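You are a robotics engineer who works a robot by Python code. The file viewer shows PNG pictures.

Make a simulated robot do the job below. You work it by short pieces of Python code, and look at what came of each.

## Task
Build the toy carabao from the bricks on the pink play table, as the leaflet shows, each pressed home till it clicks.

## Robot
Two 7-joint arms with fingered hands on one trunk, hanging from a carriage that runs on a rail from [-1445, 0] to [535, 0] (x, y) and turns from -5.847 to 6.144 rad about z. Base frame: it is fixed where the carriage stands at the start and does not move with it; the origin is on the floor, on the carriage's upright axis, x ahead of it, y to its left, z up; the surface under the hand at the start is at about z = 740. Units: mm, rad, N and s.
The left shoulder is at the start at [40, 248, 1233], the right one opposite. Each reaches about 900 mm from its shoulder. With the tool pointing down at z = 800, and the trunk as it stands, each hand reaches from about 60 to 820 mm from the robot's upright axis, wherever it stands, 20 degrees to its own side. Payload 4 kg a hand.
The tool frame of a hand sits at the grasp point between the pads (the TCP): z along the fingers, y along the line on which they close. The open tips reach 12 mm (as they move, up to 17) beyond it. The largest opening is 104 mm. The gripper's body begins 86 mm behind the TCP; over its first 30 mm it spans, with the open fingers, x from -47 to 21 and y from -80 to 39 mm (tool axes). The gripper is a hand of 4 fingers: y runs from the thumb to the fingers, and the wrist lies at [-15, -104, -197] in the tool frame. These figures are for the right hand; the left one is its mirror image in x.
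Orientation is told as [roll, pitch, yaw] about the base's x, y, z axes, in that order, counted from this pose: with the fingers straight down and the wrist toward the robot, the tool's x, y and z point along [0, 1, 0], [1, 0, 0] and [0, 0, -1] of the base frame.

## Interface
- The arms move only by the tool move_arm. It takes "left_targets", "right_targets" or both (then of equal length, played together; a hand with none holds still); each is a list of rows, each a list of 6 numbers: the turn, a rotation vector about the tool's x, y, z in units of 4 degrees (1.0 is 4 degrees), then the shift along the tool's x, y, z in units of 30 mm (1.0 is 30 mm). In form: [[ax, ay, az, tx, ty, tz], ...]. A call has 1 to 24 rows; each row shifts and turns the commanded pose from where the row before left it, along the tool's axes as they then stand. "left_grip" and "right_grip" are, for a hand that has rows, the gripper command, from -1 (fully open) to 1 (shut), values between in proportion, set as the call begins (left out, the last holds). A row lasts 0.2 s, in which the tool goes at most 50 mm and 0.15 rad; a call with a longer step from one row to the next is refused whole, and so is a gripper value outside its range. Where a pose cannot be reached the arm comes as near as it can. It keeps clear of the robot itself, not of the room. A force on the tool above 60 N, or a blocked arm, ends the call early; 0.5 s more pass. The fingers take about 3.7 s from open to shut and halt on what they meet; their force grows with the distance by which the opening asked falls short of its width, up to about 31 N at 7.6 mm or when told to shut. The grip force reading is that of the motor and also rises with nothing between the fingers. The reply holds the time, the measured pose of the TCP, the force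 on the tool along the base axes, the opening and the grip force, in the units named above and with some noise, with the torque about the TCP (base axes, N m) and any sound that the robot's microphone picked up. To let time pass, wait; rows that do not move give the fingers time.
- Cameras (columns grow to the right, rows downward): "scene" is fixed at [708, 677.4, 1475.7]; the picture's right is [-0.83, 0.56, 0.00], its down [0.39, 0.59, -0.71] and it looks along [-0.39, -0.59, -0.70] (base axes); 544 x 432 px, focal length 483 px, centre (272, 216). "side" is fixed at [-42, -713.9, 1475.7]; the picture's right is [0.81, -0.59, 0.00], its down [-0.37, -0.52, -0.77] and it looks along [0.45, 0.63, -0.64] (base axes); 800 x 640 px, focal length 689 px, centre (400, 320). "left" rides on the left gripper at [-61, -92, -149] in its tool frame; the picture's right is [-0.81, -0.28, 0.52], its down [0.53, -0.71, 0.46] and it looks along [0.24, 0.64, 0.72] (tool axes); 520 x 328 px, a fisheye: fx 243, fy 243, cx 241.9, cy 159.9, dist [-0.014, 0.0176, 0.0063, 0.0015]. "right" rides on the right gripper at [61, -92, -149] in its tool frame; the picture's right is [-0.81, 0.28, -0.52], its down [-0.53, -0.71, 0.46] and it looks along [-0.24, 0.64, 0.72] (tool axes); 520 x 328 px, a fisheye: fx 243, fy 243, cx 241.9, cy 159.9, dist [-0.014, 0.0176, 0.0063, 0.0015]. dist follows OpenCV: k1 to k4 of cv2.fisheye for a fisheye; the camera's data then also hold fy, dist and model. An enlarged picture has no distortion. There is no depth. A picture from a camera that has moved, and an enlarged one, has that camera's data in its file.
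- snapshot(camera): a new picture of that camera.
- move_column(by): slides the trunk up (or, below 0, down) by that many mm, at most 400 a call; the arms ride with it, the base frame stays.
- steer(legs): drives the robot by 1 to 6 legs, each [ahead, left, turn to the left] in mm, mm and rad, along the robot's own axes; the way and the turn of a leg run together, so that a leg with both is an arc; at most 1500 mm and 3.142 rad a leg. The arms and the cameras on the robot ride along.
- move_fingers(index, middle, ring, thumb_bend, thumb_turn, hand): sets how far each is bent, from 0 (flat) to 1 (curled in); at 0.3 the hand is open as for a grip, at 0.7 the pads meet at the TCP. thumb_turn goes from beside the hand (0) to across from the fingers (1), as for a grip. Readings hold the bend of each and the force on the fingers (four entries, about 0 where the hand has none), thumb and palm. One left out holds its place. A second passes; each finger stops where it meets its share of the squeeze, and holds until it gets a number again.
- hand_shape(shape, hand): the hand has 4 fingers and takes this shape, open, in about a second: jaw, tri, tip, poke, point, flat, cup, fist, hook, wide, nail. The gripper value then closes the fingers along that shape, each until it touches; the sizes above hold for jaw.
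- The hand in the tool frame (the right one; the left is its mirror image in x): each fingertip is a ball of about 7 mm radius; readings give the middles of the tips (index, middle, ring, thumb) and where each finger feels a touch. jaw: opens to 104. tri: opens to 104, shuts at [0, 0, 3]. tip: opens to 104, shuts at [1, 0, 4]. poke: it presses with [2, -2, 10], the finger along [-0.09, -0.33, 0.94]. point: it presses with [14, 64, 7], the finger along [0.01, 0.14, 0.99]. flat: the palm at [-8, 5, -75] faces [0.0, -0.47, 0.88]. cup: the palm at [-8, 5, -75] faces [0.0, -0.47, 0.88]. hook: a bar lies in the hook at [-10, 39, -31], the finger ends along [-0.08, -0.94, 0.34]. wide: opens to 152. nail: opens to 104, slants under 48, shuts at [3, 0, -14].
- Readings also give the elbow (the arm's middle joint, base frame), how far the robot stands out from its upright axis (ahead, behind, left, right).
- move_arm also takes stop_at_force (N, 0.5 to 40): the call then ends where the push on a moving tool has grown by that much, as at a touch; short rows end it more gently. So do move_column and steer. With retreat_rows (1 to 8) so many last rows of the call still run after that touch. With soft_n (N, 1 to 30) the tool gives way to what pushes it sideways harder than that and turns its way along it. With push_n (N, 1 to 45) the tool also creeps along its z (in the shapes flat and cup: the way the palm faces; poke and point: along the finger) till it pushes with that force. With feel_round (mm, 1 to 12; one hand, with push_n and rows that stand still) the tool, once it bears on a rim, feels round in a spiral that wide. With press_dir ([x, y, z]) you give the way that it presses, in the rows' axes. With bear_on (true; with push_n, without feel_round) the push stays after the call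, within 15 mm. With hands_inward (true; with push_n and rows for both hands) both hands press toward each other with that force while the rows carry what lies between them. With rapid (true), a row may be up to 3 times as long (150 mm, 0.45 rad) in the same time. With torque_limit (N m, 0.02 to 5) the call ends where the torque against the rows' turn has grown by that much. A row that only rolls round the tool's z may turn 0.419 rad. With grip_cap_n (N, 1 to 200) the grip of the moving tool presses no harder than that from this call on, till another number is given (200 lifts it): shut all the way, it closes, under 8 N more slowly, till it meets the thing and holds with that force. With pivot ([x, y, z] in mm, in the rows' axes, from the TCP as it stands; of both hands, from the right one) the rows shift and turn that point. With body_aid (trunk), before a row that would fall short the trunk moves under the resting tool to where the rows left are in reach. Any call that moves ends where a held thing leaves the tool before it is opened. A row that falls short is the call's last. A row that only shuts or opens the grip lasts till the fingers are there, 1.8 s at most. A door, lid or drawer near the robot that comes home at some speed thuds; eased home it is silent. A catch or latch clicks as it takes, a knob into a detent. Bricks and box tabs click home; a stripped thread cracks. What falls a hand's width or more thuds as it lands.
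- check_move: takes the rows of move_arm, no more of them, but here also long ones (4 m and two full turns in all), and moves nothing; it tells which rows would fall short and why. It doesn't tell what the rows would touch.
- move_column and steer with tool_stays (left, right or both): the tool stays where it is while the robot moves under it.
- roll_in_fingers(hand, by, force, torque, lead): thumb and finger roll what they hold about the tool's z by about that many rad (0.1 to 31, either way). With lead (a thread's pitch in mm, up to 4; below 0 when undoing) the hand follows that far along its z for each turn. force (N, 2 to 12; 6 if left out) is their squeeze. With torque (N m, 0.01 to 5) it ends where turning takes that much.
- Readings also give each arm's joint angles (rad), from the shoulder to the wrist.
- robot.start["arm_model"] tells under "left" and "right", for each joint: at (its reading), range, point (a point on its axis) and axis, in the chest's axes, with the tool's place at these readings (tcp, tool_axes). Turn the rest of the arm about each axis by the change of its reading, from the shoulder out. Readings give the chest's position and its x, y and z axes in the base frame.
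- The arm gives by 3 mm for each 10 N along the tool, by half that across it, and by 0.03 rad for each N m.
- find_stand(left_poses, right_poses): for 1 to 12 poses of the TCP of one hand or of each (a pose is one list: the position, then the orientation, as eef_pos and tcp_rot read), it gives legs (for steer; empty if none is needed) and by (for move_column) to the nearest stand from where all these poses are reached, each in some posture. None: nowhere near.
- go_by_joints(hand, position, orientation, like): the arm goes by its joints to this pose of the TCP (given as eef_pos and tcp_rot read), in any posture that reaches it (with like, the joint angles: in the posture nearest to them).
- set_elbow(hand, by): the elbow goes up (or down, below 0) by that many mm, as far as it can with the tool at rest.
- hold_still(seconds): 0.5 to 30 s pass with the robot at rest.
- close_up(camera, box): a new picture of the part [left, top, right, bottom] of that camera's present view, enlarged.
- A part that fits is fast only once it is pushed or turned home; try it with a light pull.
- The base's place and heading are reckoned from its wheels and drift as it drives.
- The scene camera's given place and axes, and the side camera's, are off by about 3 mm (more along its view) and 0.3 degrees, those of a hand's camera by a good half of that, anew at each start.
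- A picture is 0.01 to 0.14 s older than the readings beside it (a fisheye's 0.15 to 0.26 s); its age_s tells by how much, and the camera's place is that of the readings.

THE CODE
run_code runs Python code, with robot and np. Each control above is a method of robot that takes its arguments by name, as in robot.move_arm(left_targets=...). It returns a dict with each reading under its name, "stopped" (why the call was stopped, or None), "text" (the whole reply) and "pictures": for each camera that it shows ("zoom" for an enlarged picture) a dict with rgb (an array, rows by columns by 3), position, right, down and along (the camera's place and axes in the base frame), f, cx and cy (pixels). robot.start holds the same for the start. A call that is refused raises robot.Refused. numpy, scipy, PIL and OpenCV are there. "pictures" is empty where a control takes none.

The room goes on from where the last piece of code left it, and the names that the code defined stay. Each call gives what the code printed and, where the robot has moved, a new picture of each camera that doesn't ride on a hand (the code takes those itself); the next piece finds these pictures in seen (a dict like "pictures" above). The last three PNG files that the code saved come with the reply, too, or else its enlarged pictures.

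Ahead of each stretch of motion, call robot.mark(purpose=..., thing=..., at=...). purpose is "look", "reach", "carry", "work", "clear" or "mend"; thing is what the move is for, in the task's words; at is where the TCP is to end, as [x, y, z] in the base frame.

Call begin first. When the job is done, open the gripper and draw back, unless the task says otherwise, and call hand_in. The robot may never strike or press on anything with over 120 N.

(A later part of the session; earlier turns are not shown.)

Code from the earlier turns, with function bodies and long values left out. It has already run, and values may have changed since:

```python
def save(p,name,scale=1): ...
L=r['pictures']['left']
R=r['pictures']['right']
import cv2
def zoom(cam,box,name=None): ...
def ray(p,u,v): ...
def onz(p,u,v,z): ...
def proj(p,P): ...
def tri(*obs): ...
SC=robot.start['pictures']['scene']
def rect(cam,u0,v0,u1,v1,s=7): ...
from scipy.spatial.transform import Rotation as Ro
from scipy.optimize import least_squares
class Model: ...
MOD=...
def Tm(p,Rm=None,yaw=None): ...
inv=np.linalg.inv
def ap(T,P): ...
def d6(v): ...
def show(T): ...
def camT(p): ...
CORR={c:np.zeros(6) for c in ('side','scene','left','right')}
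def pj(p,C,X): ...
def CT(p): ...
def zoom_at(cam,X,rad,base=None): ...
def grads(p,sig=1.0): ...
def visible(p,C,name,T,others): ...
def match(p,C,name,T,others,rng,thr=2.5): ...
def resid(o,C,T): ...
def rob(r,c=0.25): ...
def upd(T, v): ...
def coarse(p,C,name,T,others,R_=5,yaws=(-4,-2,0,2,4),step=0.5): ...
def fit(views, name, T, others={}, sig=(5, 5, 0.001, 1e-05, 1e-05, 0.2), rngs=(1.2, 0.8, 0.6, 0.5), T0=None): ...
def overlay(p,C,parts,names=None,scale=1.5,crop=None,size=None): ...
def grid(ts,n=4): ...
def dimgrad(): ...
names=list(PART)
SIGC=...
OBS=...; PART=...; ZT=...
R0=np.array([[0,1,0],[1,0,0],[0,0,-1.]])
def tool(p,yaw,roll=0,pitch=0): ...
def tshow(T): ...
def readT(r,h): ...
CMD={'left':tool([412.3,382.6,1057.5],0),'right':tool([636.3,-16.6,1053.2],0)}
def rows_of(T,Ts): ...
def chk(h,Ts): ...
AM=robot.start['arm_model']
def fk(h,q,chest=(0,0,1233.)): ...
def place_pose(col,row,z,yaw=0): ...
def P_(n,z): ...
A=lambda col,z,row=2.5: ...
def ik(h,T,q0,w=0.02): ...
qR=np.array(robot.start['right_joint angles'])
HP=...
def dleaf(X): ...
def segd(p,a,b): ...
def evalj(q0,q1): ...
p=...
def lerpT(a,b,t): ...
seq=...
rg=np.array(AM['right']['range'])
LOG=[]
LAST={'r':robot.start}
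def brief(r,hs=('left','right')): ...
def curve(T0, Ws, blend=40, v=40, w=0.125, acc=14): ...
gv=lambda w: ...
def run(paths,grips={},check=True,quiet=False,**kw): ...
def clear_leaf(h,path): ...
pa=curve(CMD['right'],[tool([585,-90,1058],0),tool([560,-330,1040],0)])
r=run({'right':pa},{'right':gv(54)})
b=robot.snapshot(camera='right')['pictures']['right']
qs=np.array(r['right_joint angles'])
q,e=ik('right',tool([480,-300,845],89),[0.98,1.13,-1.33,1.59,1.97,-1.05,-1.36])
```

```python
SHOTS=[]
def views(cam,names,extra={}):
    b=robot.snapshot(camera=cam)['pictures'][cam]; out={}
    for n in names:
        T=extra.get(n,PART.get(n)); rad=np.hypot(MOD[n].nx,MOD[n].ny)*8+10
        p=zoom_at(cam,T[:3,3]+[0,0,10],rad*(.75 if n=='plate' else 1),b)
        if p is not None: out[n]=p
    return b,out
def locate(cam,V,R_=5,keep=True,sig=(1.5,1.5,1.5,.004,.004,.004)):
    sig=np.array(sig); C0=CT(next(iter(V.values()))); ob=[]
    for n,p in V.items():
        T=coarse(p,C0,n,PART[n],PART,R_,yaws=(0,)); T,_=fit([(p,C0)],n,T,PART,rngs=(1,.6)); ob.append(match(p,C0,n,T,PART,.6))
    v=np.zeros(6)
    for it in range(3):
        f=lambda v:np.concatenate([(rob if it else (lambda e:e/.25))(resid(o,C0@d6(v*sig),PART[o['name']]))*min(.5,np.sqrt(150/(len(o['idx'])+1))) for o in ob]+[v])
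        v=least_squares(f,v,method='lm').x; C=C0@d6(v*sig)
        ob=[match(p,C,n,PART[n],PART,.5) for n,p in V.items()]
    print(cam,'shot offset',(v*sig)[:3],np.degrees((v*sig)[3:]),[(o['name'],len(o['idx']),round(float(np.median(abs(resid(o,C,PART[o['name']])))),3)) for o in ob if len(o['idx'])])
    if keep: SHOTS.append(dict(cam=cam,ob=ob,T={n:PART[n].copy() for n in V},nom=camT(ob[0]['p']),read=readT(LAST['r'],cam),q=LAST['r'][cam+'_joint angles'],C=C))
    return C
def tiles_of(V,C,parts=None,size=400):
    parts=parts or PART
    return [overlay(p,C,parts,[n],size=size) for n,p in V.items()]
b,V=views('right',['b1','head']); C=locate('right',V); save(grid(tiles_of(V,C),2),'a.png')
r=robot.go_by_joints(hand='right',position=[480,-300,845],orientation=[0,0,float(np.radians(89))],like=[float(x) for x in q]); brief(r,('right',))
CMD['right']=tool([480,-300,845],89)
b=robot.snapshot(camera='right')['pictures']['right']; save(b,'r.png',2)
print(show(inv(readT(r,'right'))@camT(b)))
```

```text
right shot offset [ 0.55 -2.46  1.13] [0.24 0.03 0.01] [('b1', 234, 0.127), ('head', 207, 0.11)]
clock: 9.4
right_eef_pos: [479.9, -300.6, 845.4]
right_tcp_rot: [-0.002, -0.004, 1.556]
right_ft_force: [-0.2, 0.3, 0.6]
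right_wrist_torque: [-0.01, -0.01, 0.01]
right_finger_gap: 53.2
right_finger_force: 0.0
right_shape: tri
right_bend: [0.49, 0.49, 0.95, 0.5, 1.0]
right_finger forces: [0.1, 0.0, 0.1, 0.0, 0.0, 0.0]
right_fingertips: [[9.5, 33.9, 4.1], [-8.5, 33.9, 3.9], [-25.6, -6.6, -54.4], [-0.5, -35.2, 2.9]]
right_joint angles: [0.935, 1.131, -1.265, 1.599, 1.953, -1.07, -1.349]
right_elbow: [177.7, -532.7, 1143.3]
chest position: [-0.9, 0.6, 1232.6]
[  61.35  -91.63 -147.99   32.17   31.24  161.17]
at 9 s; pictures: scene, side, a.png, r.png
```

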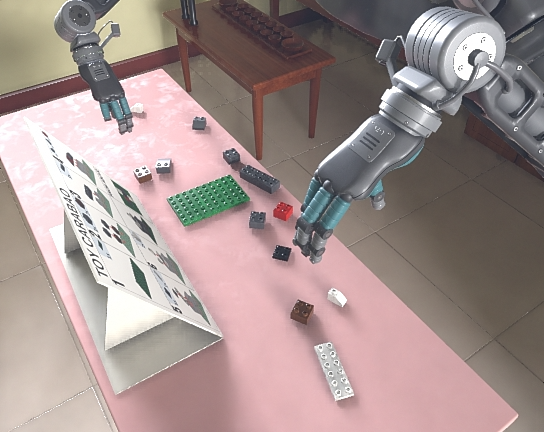

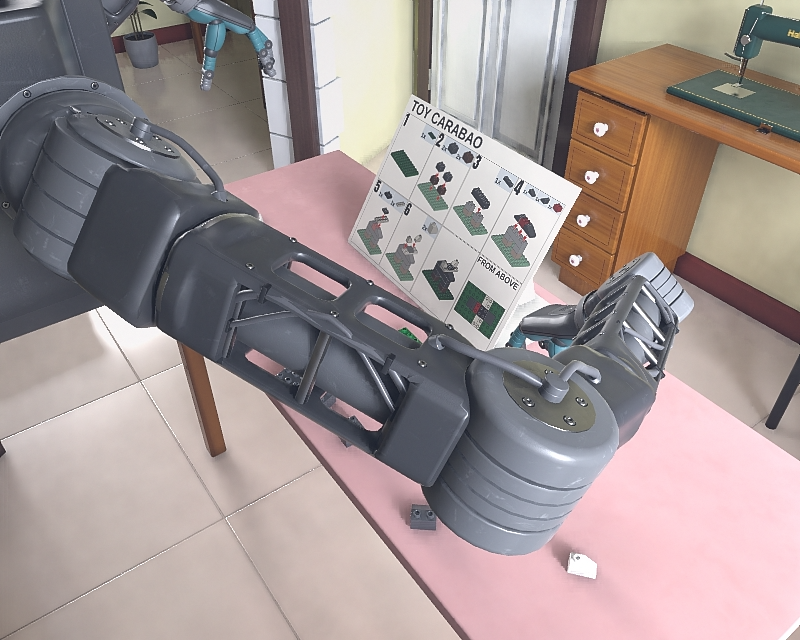

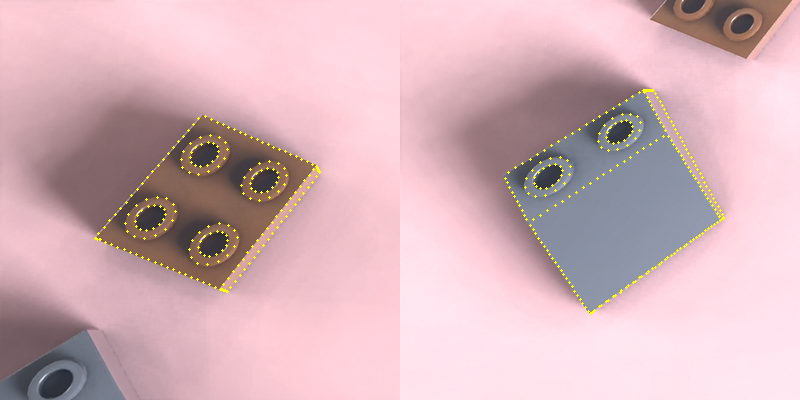

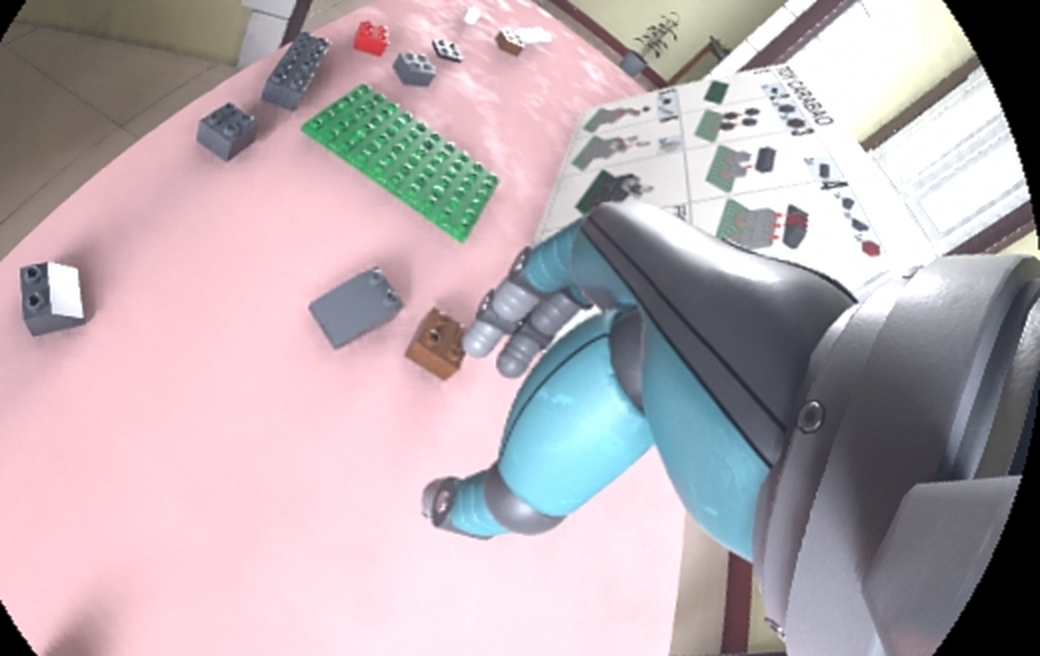

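```python
b,V=views('right',['b1','head','plate','g2','body','rump','g1','red']); C=locate('right',V); save(grid(tiles_of(V,C),4),'a.png')
Tr=readT(r,'right'); tips=ap(Tr,r['right_fingertips'])
MOUNT={'right':Tm([61,-92,-149],Ro.from_euler('xyz',[32.19,31.15,161.25],degrees=True).as_matrix())}
print(show(inv(readT(robot.start,'left'))@camT(L)))
Tc=camT(b)@inv(MOUNT['right']); print('from cam',tshow(Tc),'read',tshow(Tr),'fk',tshow(fk('right',r['right_joint angles'])[0]))
def draw_tips(p,C,X,rad=7,size=700):
    s=size/p['rgb'].shape[0]; im=cv2.resize(p['rgb'],None,fx=s,fy=s,interpolation=cv2.INTER_CUBIC)
    for x in X:
        d=x-C[:3,3]; d/=np.linalg.norm(d); a=np.cross(d,[0,0,1]); a/=np.linalg.norm(a); c=np.cross(d,a)
        for t in np.linspace(0,6.28,40):
            u,v=(pj(p,C,x+rad*(np.cos(t)*a+np.sin(t)*c))+.5)*s-.5; cv2.circle(im,(int(round(u)),int(round(v))),1,(255,0,0),-1)
    return im
tips=ap(Tc,r['right_fingertips'])[[0,1,3]]
pf=zoom_at('right',tips[:2].mean(0),25,b); pt=zoom_at('right',tips[2],20,b); ps=zoom_at('scene',tips.mean(0),40,SC)
save(np.hstack([draw_tips(pf,CT(pf),tips),draw_tips(pt,CT(pt),tips)]),'b.png'); save(draw_tips(ps,CT(ps),tips,size=1000),'c.png')
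```

```text
right shot offset [3.21 0.01 2.48] [-0.05 -0.04 -0.1 ] [('b1', 235, 0.094), ('head', 222, 0.139), ('plate', 1991, 0.086), ('g2', 246, 0.043), ('body', 574, 0.078), ('rump', 217, 0.094), ('g1', 237, 0.087), ('red', 245, 0.074)]
[ -62.45  -88.95 -147.65   32.15  -31.11 -161.33]
from cam [ 479.69 -300.13  844.5    -0.21   -0.24   89.22] read [ 479.9  -300.6   845.4    -0.11   -0.23   89.15] fk [ 480.02 -300.14  845.04   -0.23   -0.13   89.17]
at 9 s; pictures: a.png, b.png, c.png
```

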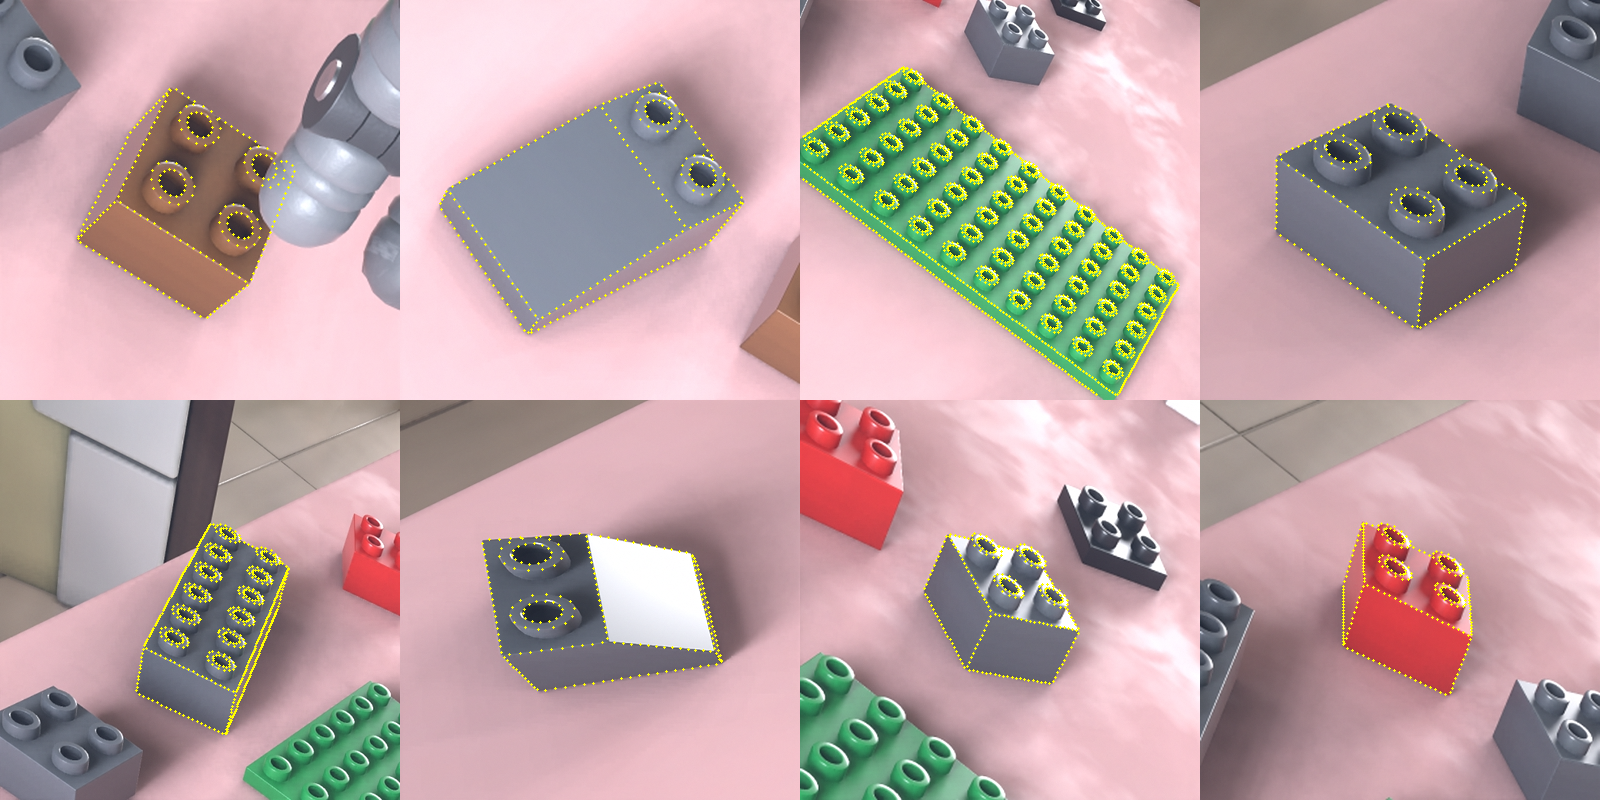

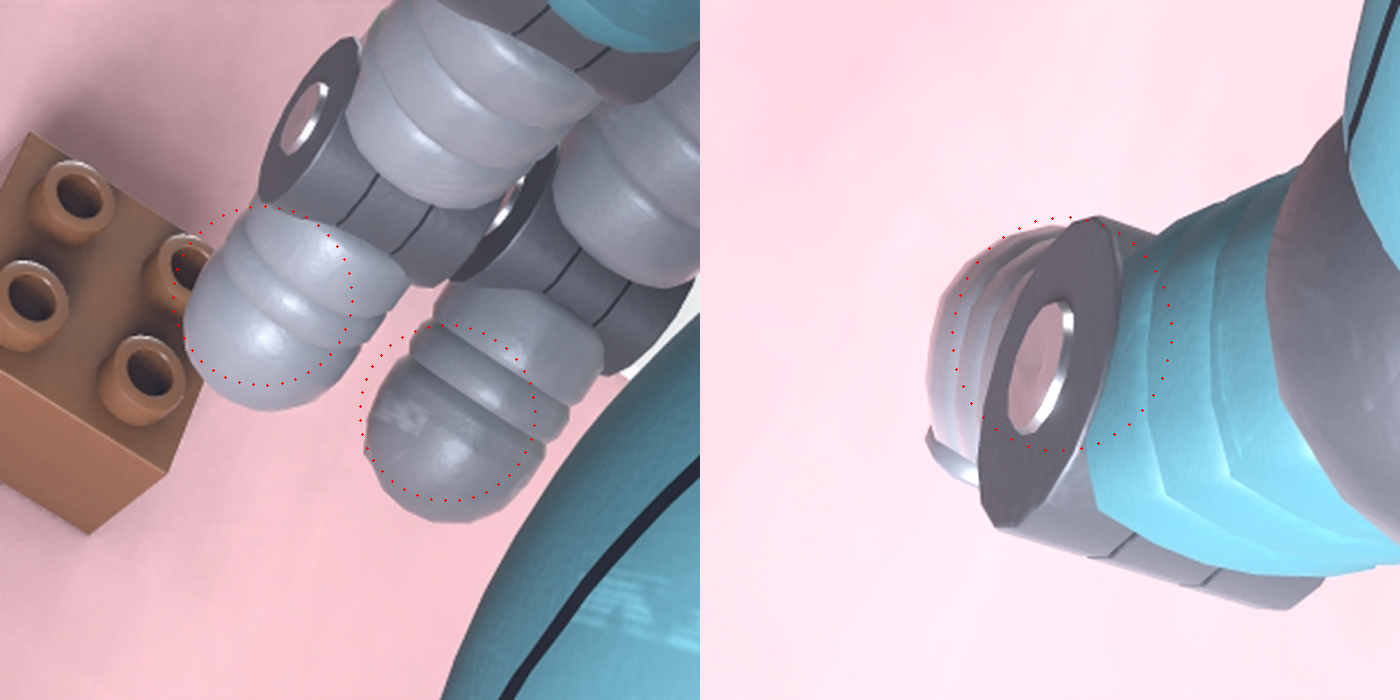

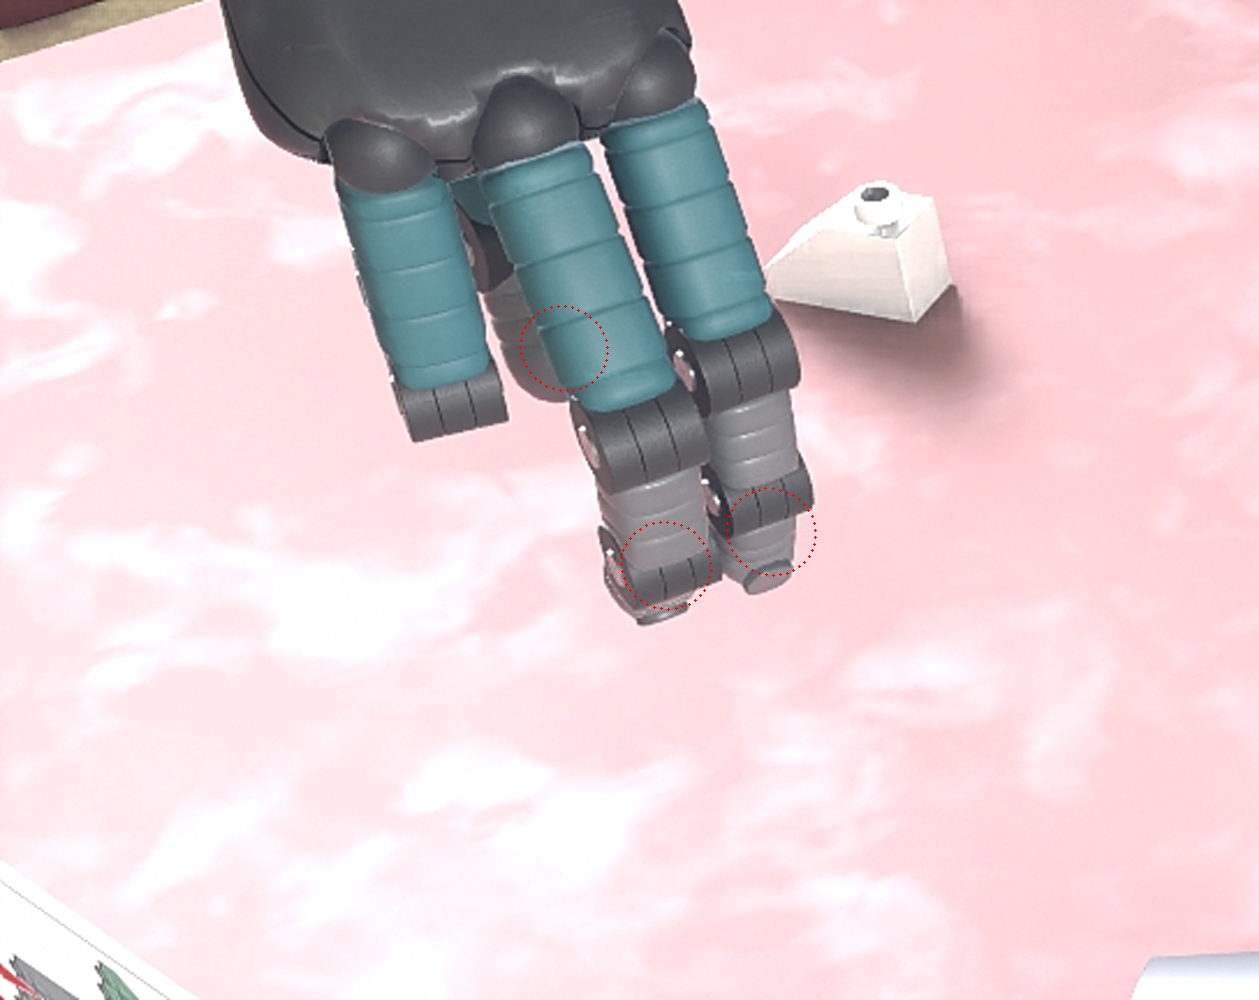

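```python
TIPS=[(pf,tips[0],np.array([268,324])*520/700-.5,.3),(pf,tips[1],np.array([455,434])*520/700-.5,.3),(pt,tips[2],np.array([335,348])*520/700-.5,1.0),
      (ps,tips[0],np.array([755,546])*.432-.5,.6),(ps,tips[1],np.array([648,578])*.432-.5,.6)]
ALLOB=list(OBS.values())+[o for s in SHOTS for o in s['ob']]
ALLOB=[o for o in ALLOB if not(o['p']['cam']=='left' and o['name']=='red')]
cams=['side','scene','left','right']
def bundle(its=3):
    global PART,ZT,ALLOB
    for it in range(its):
        def unpack(x):
            return {c:x[6*i:6*i+6]*SIGC[c] for i,c in enumerate(cams)},x[24],{n:Tm([x[25+3*i],x[26+3*i],x[24]],yaw=x[27+3*i]) for i,n in enumerate(names)}
        C0=[camT(o['p']) for o in ALLOB]
        def f(x):
            cr,zt,pt=unpack(x); r=[x[:24],[(zt-740)/3]]; D={c:d6(cr[c]) for c in cams}
            for o,C in zip(ALLOB,C0):
                e=resid(o,C@D[o['p']['cam']],pt[o['name']]); r.append((rob(e) if it else e/.25)*min(.25,np.sqrt(30/len(e))))
            for p,X,q,s in TIPS:
                C=camT(p)@D[p['cam']]; r.append((pj(p,C,X)-q)*((X-C[:3,3])@C[:3,2])/p['f']/s)
            return np.concatenate(r)
        x0=np.r_[np.concatenate([CORR[c]/SIGC[c] for c in cams]),ZT,np.concatenate([show(PART[n])[[0,1,5]] for n in names])]
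        s=least_squares(f,x0,max_nfev=15); cr,ZT,PART=unpack(s.x); CORR.update(cr)
        ALLOB=[match(o['p'],CT(o['p']),o['name'],PART[o['name']],PART,.5) for o in ALLOB]
    print(s.x[:24].reshape(4,6),ZT,s.fun[-2*len(TIPS):])
    for n in names: print(n,show(PART[n]),[(o['p']['cam'],round(float(np.median(abs(resid(o,CT(o['p']),PART[n])))),2)) for o in ALLOB if o['name']==n])
bundle()
```

```text
[[-0.46  0.81 -1.66  0.28 -0.25  0.34]
 [ 0.19 -0.88  0.38 -1.14 -0.79  0.3 ]
 [ 0.64  1.14 -1.64 -0.68  1.79  0.48]
 [-0.09 -1.44  0.06 -0.54  0.06 -0.87]] 739.4298013820141 [-1.18 -2.67 -1.97 -0.88  1.68  0.45 -0.53 -0.39 -0.12  0.06]
plate [390.53 -58.28 739.43   0.     0.    -2.65] [('side', 0.07), ('scene', 0.09), ('right', 0.09)]
g1 [337.95  63.51 739.43   0.     0.   -40.29] [('side', 0.07), ('scene', 0.09), ('left', 0.08), ('right', 0.03)]
red [278.17  71.51 739.43   0.     0.   -62.33] [('side', 0.07), ('scene', 0.09), ('right', 0.07)]
blk [343.72 162.78 739.43   0.     0.   -50.36] [('side', 0.07), ('scene', 0.08), ('left', 0.07)]
g2 [ 273.93 -155.12  739.43    0.      0.     -3.01] [('side', 0.03), ('scene', 0.1), ('right', 0.04)]
body [262.98 -45.99 739.43   0.     0.   107.68] [('side', 0.06), ('scene', 0.1), ('right', 0.08)]
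b1 [ 480.25 -210.8   739.43    0.      0.     -0.86] [('side', 0.06), ('scene', 0.1), ('right', 0.13), ('right', 0.09)]
head [ 423.16 -220.37  739.43    0.      0.   -118.61] [('side', 0.08), ('scene', 0.1), ('right', 0.07), ('right', 0.14)]
rump [ 274.23 -322.87  739.43    0.      0.     49.85] [('side', 0.13), ('scene', 0.11), ('right', 0.09)]
h1 [ 381.8  -486.71  739.43    0.      0.    -50.11] [('side', 0.08), ('scene', 0.12)]
b2 [394.83 300.37 739.43   0.     0.    30.34] [('side', 0.08), ('scene', 0.07), ('left', 0.05)]
h2 [323.   310.19 739.43   0.     0.   111.29] [('scene', 0.08)]
wp [415.62 414.95 739.43   0.     0.    72.75] [('scene', 0.07), ('left', 0.07)]
at 9 s; pictures: none, as the robot has not moved
```

```python
MOUNT['left']=Tm([-61,-92,-149],Ro.from_euler('xyz',[32.19,-31.15,-161.25],degrees=True).as_matrix())
def yaw_of(T): return show(T)[5]
def tcp_now(h):
    b=robot.snapshot(camera=h)['pictures'][h]; return camT(b)@inv(MOUNT[h]),b
y=yaw_of(PART['b1'])+90; G=tool(P_('b1',ZT+18.3),y)
pa=curve(CMD['right'],[tool(P_('b1',805),y),G]); print(len(pa),clear_leaf('right',pa))
r=run({'right':pa})
Tc,b=tcp_now('right'); print('cam tcp',tshow(Tc))
b,V=views('right',['b1','head','plate','g2']); C=locate('right',V,R_=2); save(grid(tiles_of(V,C),4),'a.png'); save(b,'r.png',2)
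print('brick in tool',show(inv(Tc)@CT(V['b1'])@inv(C)@PART['b1']))
ps=zoom_at('scene',PART['b1'][:3,3]+[0,0,20],40,SC); save(draw_tips(ps,CT(ps),ap(Tc,r['right_fingertips'])[[0,1,3]]),'c.png')
```

```text
7 0.6609098715203096
clock: 11.2
right_eef_pos: [481.0, -210.2, 758.6]
right_tcp_rot: [-0.001, -0.002, 1.556]
right_ft_force: [0.8, -0.8, -0.2]
right_wrist_torque: [-0.01, 0.0, 0.01]
right_finger_gap: 53.2
right_finger_force: 0.1
right_shape: tri
right_bend: [0.49, 0.49, 0.95, 0.5, 1.0]
right_finger forces: [0.1, 0.1, 0.1, 0.0, 0.1, 0.1]
right_fingertips: [[9.5, 33.9, 4.1], [-8.5, 33.9, 3.9], [-25.6, -6.6, -54.4], [-0.5, -35.2, 2.9]]
right_joint angles: [0.862, 0.899, -1.346, 1.501, 1.813, -0.899, -1.269]
right_elbow: [213.7, -482.6, 1093.1]
right joints allow a turn about the tool's z of: [3.665, -2.269]
chest position: [0.9, 0.3, 1232.4]
right cmd [ 480.25 -210.8   757.73    0.      0.     89.14] read [ 481.   -210.2   758.6    -0.06   -0.11   89.15]
cam tcp [ 480.55 -209.95  756.52   -0.12   -0.06   89.17]
right shot offset [ 0.02 -0.   -0.83] [ 0.23 -0.12  0.02] [('b1', 30, 0.292), ('head', 213, 0.072), ('plate', 1926, 0.088), ('g2', 244, 0.078)]
brick in tool [  -0.59   -0.9    17.73  179.81    0.04 -179.81]
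at 11 s; pictures: scene, side, a.png, r.png, c.png
```

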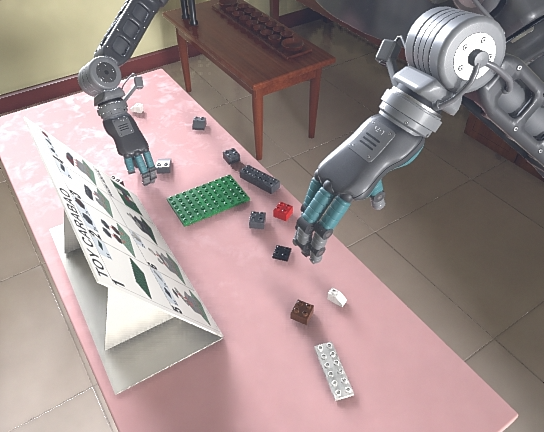

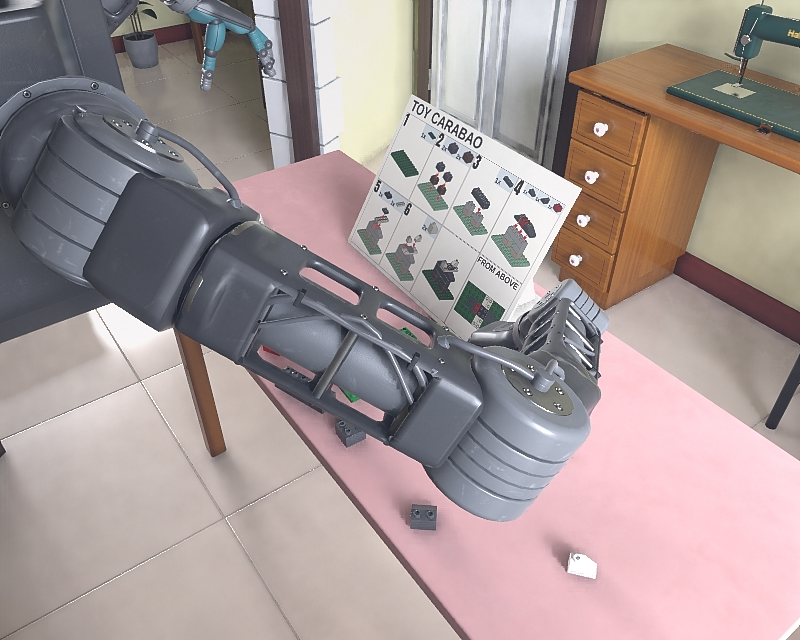

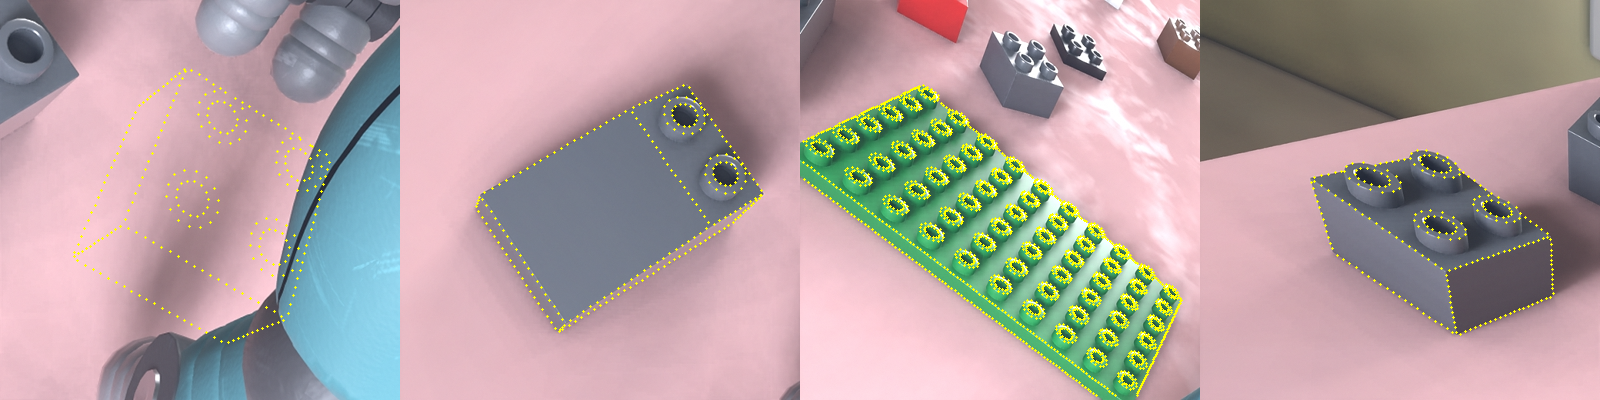

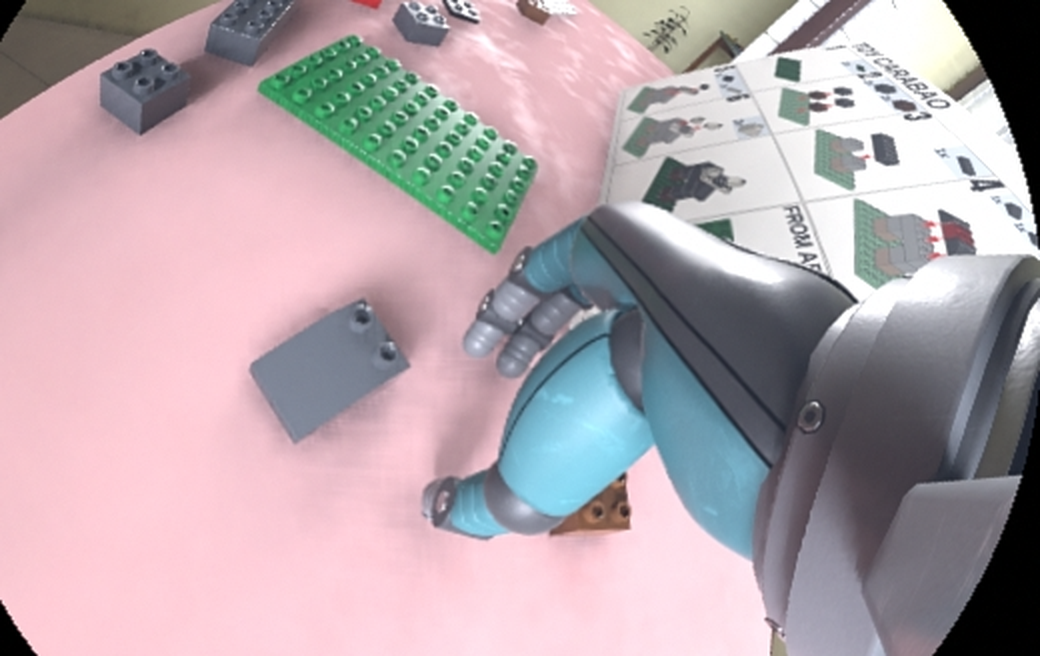

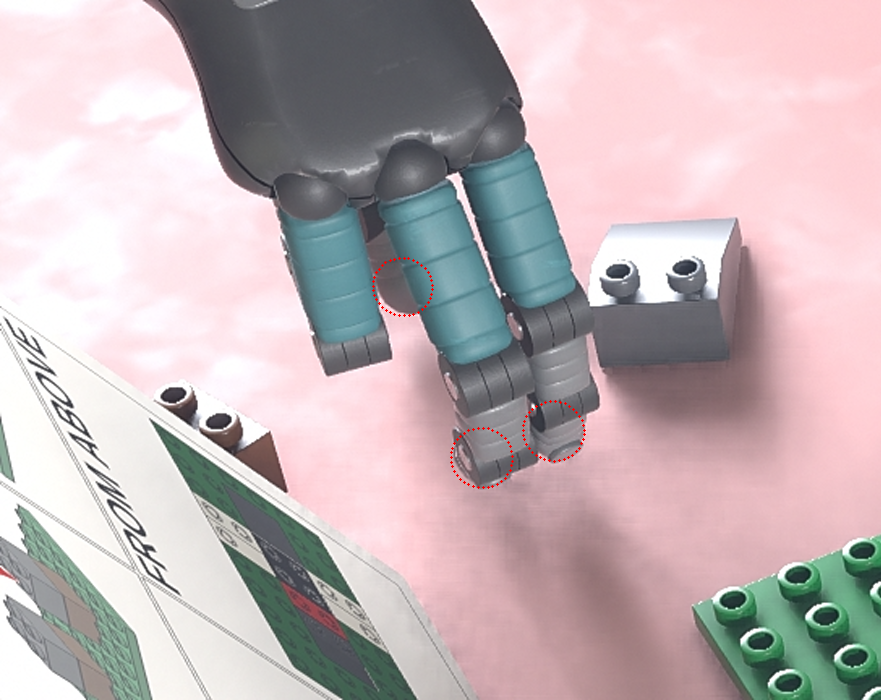

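```python
for T in pa: print(tshow(T), ap(inv(PART['b1'])@T,np.array(r['right_fingertips'])[[0,1,3]]).round(1).tolist())
print(np.array(rows_of(tool([480,-300,845],89),pa)))
print(r['text'])
X=onz(b,298.5,255,763); print(X)
p1=zoom_at('right',X,50,b); p2=zoom_at('scene',X,50,SC)
save(p1,'a.png',2); save(p2,'b.png',2)
n=robot.snapshot(camera='scene')['pictures']['scene']; save(np.abs(n['rgb'].astype(int)-SC['rgb']).clip(0,80).astype(np.uint8)*3,'c.png',2)
```

```text
[ 480.01 -294.66  842.61    0.      0.     89.01] [[-8.4, -49.9, 99.1], [9.6, -50.0, 99.3], [1.4, -119.1, 100.3]]
[ 480.06 -278.66  835.43    0.      0.     89.03] [[-8.6, -33.9, 91.9], [9.4, -34.0, 92.1], [1.3, -103.1, 93.1]]
[ 480.13 -251.98  823.46    0.      0.     89.08] [[-9.0, -7.3, 79.9], [9.0, -7.3, 80.1], [1.0, -76.4, 81.1]]
[ 480.21 -223.36  806.51    0.      0.     89.12] [[-9.3, 21.3, 63.0], [8.7, 21.3, 63.2], [0.6, -47.8, 64.2]]
[ 480.25 -210.8   781.12    0.      0.     89.14] [[-9.5, 33.9, 37.6], [8.5, 33.9, 37.8], [0.5, -35.2, 38.8]]
[ 480.25 -210.8   763.58    0.      0.     89.14] [[-9.5, 33.9, 20.0], [8.5, 33.9, 20.2], [0.5, -35.2, 21.2]]
[ 480.25 -210.8   757.73    0.      0.     89.14] [[-9.5, 33.9, 14.2], [8.5, 33.9, 14.4], [0.5, -35.2, 15.4]]
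[[ 0.    0.   -0.    0.    0.18  0.08]
 [ 0.    0.   -0.01  0.01  0.53  0.24]
 [ 0.    0.   -0.01  0.01  0.89  0.4 ]
 [ 0.    0.   -0.01  0.01  0.95  0.57]
 [ 0.    0.   -0.    0.01  0.42  0.85]
 [ 0.    0.    0.    0.    0.    0.58]
 [ 0.    0.    0.    0.    0.    0.19]]
clock: 11.2
left_eef_pos: [411.5, 383.2, 1057.6]
left_tcp_rot: [0.001, -0.001, 0.0]
left_ft_force: [0.7, 0.1, -0.3]
left_wrist_torque: [-0.01, 0.01, 0.0]
left_finger_gap: 103.6
left_finger_force: 0.1
left_shape: jaw
left_bend: [0.3, 0.3, 0.3, 0.3, 0.97]
left_finger forces: [0.0, 0.0, 0.0, 0.0, 0.0, 0.1]
left_fingertips: [[-5.7, 58.5, 2.9], [10.8, 58.7, 3.4], [27.6, 60.1, -0.3], [0.2, -59.3, 2.2]]
left_joint angles: [-0.089, 0.913, 0.449, 2.386, 0.967, -1.662, 0.407]
left_elbow: [51.3, 510.1, 1041.1]
right_eef_pos: [481.0, -210.2, 758.6]
right_tcp_rot: [-0.001, -0.002, 1.556]
right_ft_force: [0.8, -0.8, -0.2]
right_wrist_torque: [-0.01, 0.0, 0.01]
right_finger_gap: 53.2
right_finger_force: 0.1
right_shape: tri
right_bend: [0.49, 0.49, 0.95, 0.5, 1.0]
right_finger forces: [0.1, 0.1, 0.1, 0.0, 0.1, 0.1]
right_fingertips: [[9.5, 33.9, 4.1], [-8.5, 33.9, 3.9], [-25.6, -6.6, -54.4], [-0.5, -35.2, 2.9]]
right_joint angles: [0.862, 0.899, -1.346, 1.501, 1.813, -0.899, -1.269]
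right_elbow: [213.7, -482.6, 1093.1]
right joints allow a turn about the tool's z of: [3.665, -2.269]
trunk travel left (down, up): [-355.0, 408.0]
robot x, y, heading: [0.5, -3.2, -0.0]
stands out: [547.0, 94.0, 594.0, 557.0]
chest position: [0.9, 0.3, 1232.4]
chest axes: [[1.0, 0.0, 0.0], [0.0, 1.0, 0.0001], [0.0, -0.0001, 1.0]]
[ 541.06 -227.87  763.  ]
at 11 s; pictures: a.png, b.png, c.png
```

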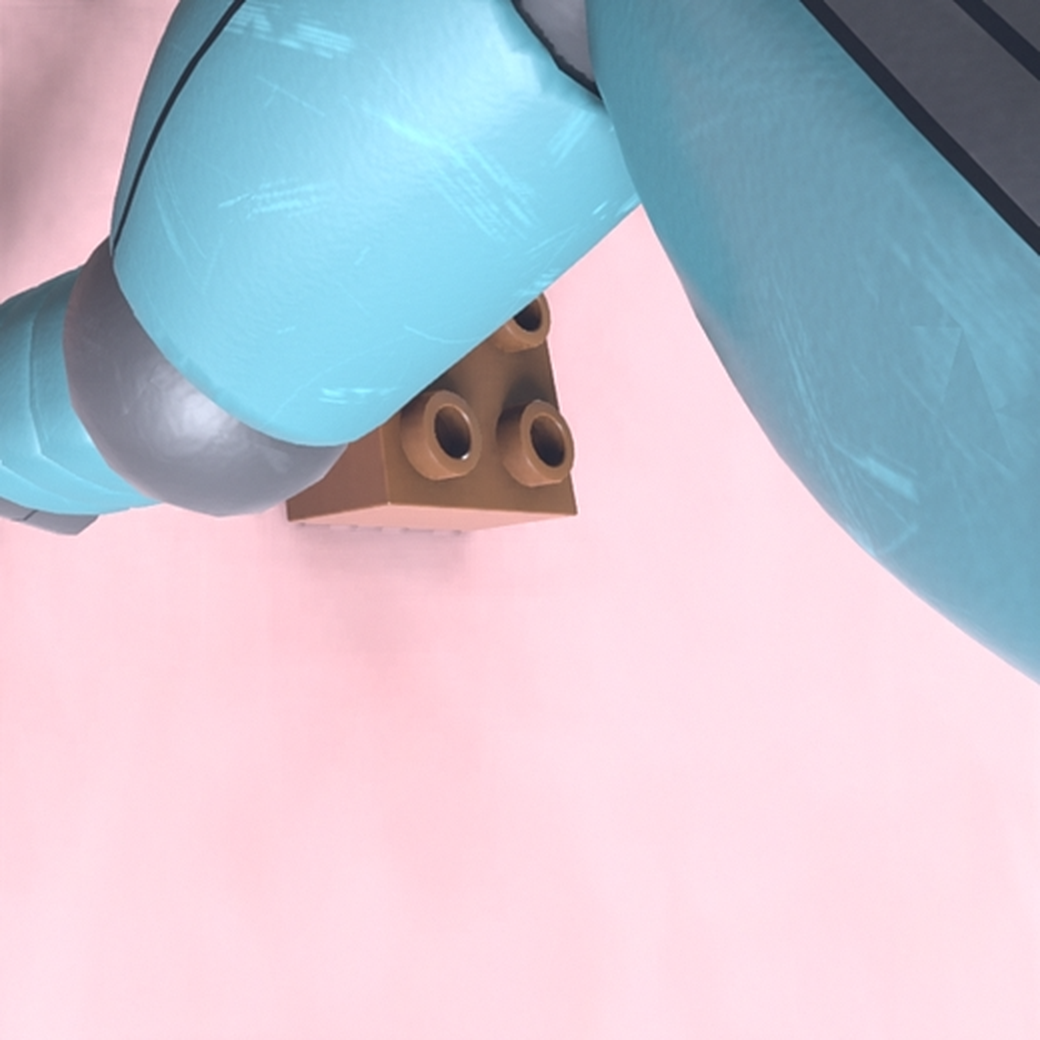

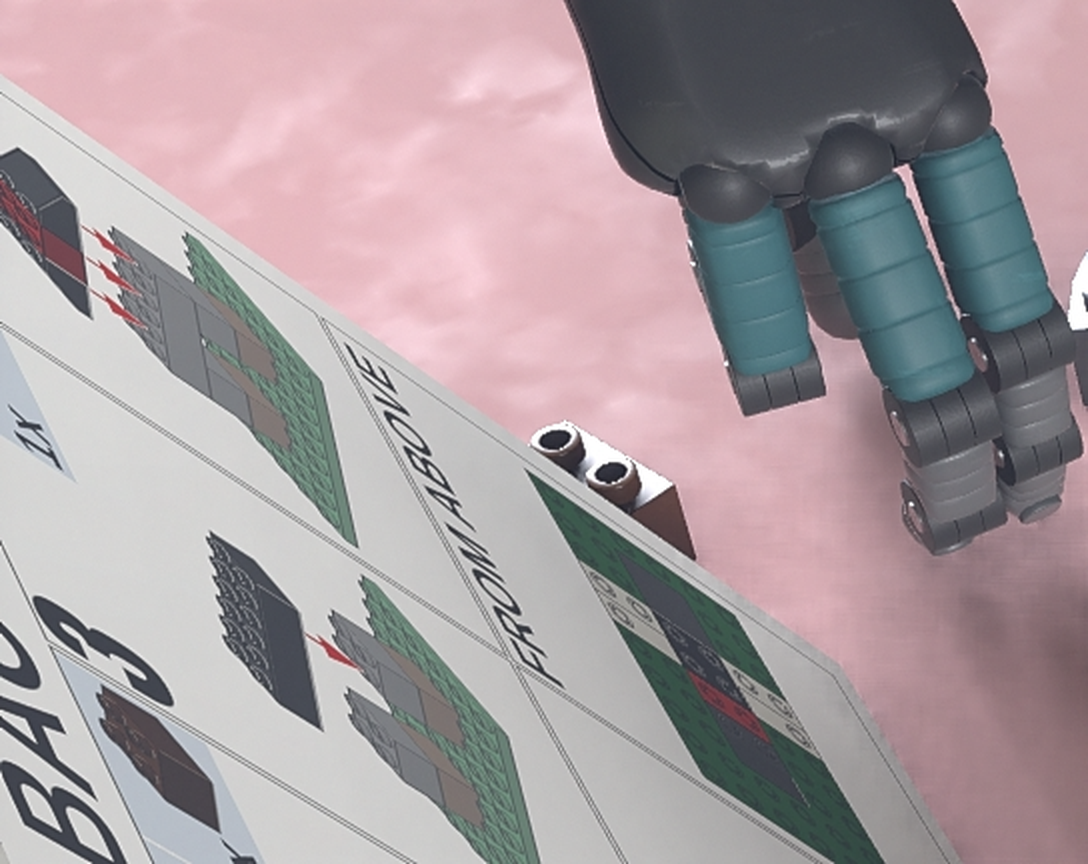

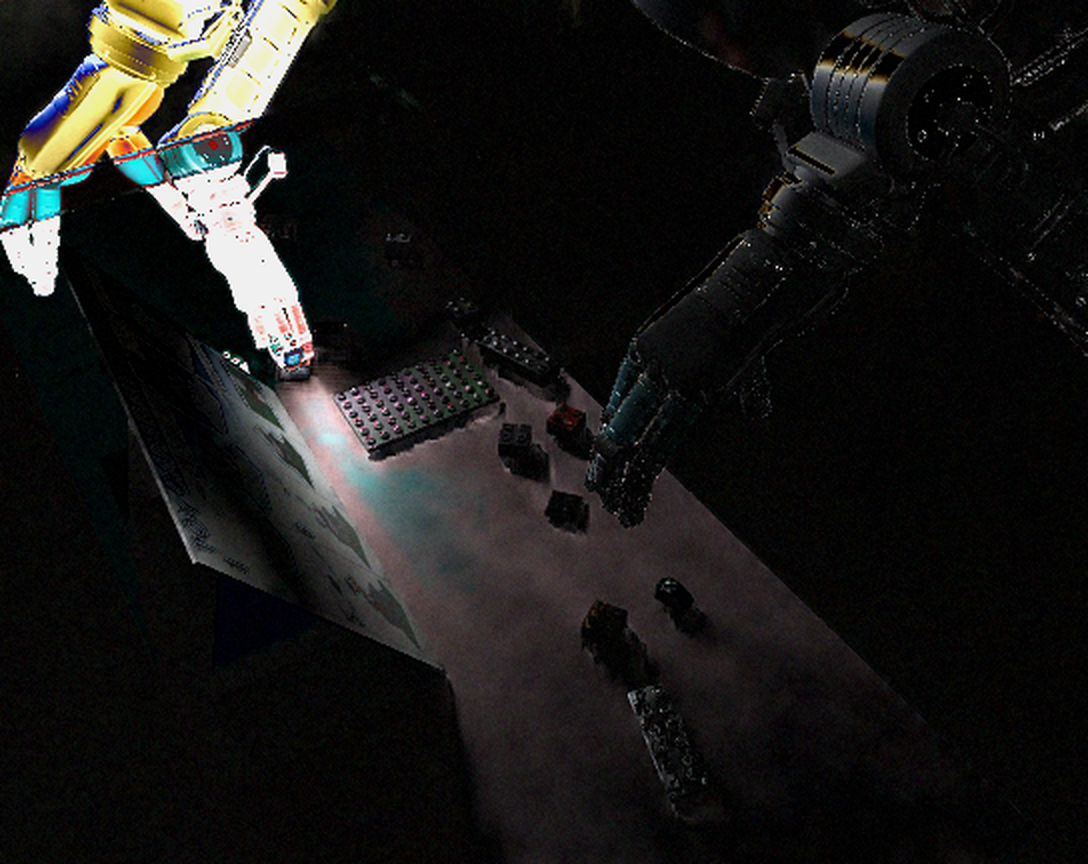

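```python
def onzC(p,C,u,v,z):
    d=C[:3,:3]@np.array([(u-p['cx'])/p['f'],(v-p['cy'])/p['f'],1]); return C[:3,3]+d*(z-C[2,3])/d[2]
S=np.array([onzC(p1,C,u/2,v/2,ZT+23.3) for u,v in [(452,432),(547,440),(527,315)]]); print(S)
d=S[1]-S[0]; T=Tm(np.r_[(S[0]+S[2])[:2]/2,ZT],yaw=np.degrees(np.arctan2(d[1],d[0])))
T,info=fit([(p1,C),(p2,CT(p2))],'b1',T); print(show(T),info); PART['b1']=T
save(np.hstack([overlay(p1,C,PART,['b1'],size=800),overlay(p2,CT(p2),PART,['b1'],size=800)]),'a.png')
for yy in (0,90):
    G=tool(P_('b1',ZT+18.3),yaw_of(T)+yy); print(tshow(G),dleaf(ap(G,np.array([[9,45,-20],[-9,45,-20],[-35,45,-25],[-40,45,-60],[-47,40,-100],[20,50,-70],[-47,-80,-129],[61,-92,-149]]))))
```

```text
[[ 541.4  -225.84  762.73]
 [ 556.44 -220.48  762.73]
 [ 551.69 -206.18  762.73]]
[ 546.41 -215.62  739.43    0.      0.     19.41] [('right', 150, 258, 0.071), ('scene', 90, 258, 0.366)]
[ 546.41 -215.62  757.73    0.      0.     19.41] [ 53.44  69.41  92.2   88.73  90.73  28.33 165.19 155.8 ]
[ 546.41 -215.62  757.73    0.      0.    109.41] [ 26.62  15.24  18.75   6.07   9.96  54.75 118.89 185.43]
at 11 s; pictures: a.png
```

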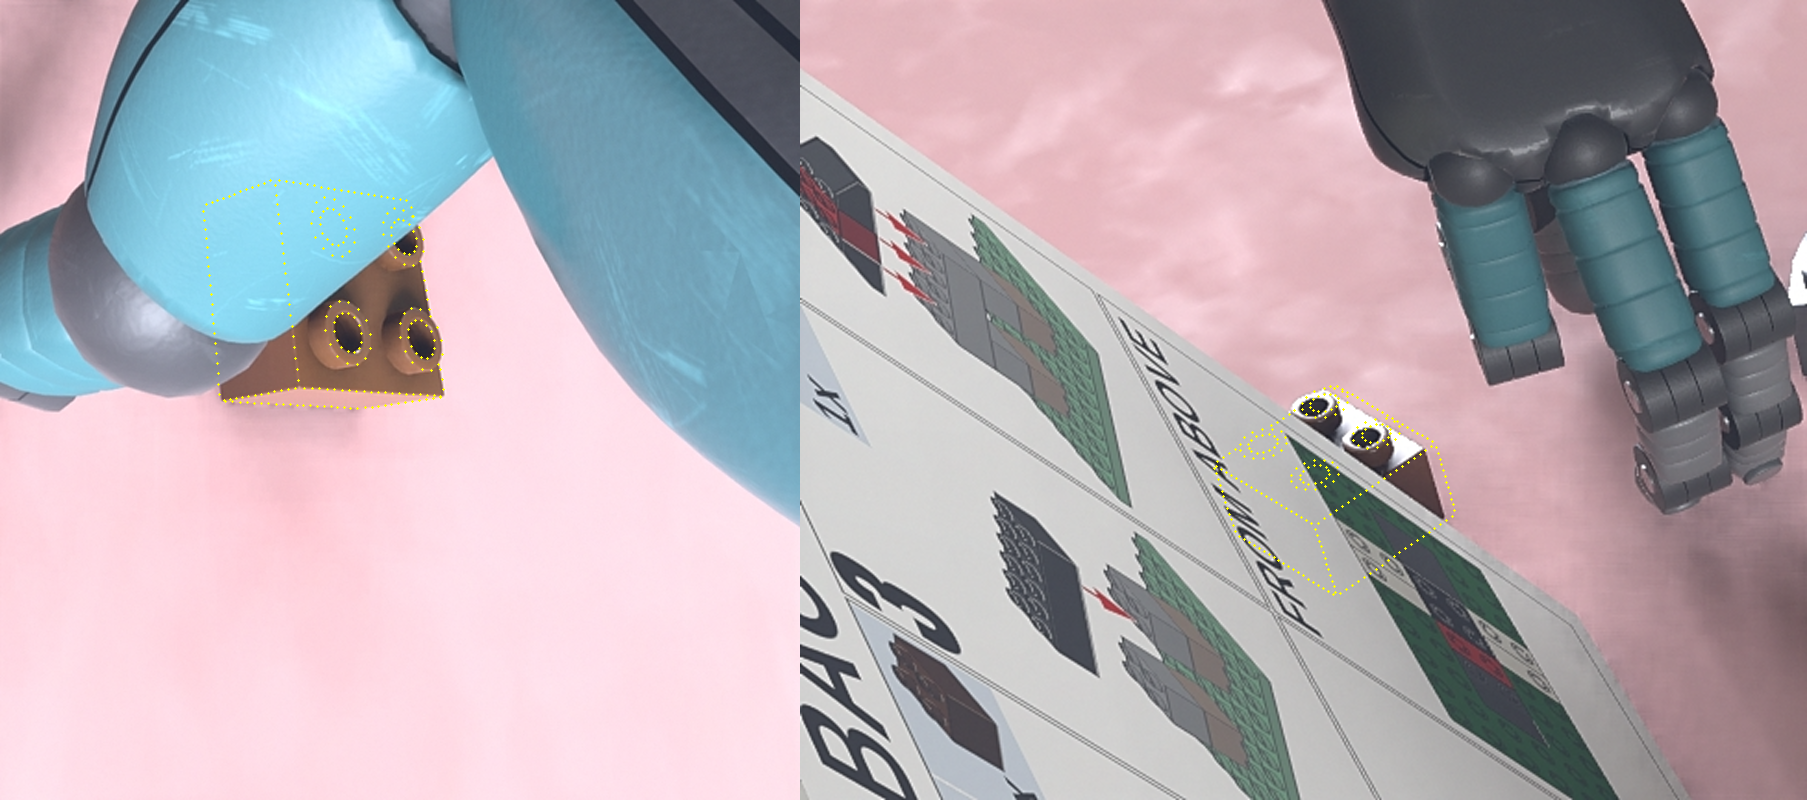

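```python
HP=np.array([[x,y,z] for x in(-17,0,18) for y in(-45,45) for z in(11,-10)]+[[x,y,z] for x in(-47,-10,24) for y in(-55,0,30,55) for z in(-25,-50,-90)]+[[61,-92,-149],[85,-92,-149],[61,-115,-165],[-15,-104,-197],[-47,-80,-129],[24,39,-129],[-47,39,-129]],float)
y=yaw_of(PART['b1'])
pa=curve(CMD['right'],[tool([482,-216,795],70),tool(P_('b1',790),y)],blend=25); print(len(pa),[round(dleaf(ap(T,HP)).min()) for T in pa])
assert clear_leaf('right',pa)>12
robot.mark(purpose='mend',thing='first brown brick',at=P_('b1',757.7).tolist())
r=run({'right':pa})
Tc,b=tcp_now('right'); print('cam tcp',tshow(Tc))
b,V=views('right',['b1']); p=V['b1']; T=coarse(p,CT(p),'b1',PART['b1'],{},4); T,info=fit([(p,CT(p))],'b1',T); print(show(T),info)
save(overlay(p,CT(p),{'b1':T}),'a.png'); save(b,'r.png',2)
```

```text
13 [14, 16, 21, 28, 32, 30, 25, 18, 12, 12, 15, 20, 20]
Traceback (most recent call last):
  File "code23", line 5, in <module>
    assert clear_leaf('right',pa)>12
           ^^^^^^^^^^^^^^^^^^^^^^^^^
AssertionError
at 11 s; pictures: none, as the robot has not moved
```

```python
pa=curve(CMD['right'],[tool([482,-220,792],72),tool([520,-232,797],40),tool(P_('b1',790),y)],blend=60,w=.135); print(len(pa),[round(dleaf(ap(T,HP)).min()) for T in pa])
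assert clear_leaf('right',pa)>12
robot.mark(purpose='mend',thing='first brown brick',at=P_('b1',757.7).tolist())
r=run({'right':pa})
Tc,b=tcp_now('right'); print('cam tcp',tshow(Tc))
b,V=views('right',['b1']); p=V['b1']; T=coarse(p,CT(p),'b1',PART['b1'],{},4); T,info=fit([(p,CT(p))],'b1',T); print(show(T),info)
save(overlay(p,CT(p),{'b1':T}),'a.png'); save(b,'r.png',2)
```

```text
12 [14, 17, 24, 32, 38, 36, 32, 24, 20, 19, 21, 20]
clock: 14.0
right_eef_pos: [546.8, -214.8, 790.2]
right_tcp_rot: [-0.001, 0.0, 0.341]
right_ft_force: [-1.4, 0.0, 0.3]
right_wrist_torque: [-0.01, 0.0, -0.02]
right_finger_gap: 53.2
right_finger_force: 0.1
right_shape: tri
right_bend: [0.49, 0.49, 0.95, 0.5, 1.0]
right_finger forces: [0.1, 0.0, 0.1, 0.0, 0.1, 0.0]
right_fingertips: [[9.5, 33.9, 4.1], [-8.5, 33.9, 3.9], [-25.6, -6.6, -54.4], [-0.5, -35.2, 2.9]]
right_joint angles: [0.794, 0.929, -1.267, 1.751, 0.66, -0.777, 0.684]
right_elbow: [201.6, -492.1, 1083.9]
right joints allow a turn about the tool's z of: [2.618, -3.142]
chest position: [1.0, 0.2, 1232.8]
right cmd [ 546.41 -215.62  790.      0.      0.     19.41] read [ 546.8  -214.8   790.2    -0.06    0.     19.54]
cam tcp [ 546.11 -213.84  789.42   -0.07   -0.03   19.5 ]
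[ 549.17 -213.6   739.43    0.      0.     19.46] [('right', 236, 268, 0.062)]
at 14 s; pictures: scene, side, a.png, r.png
```

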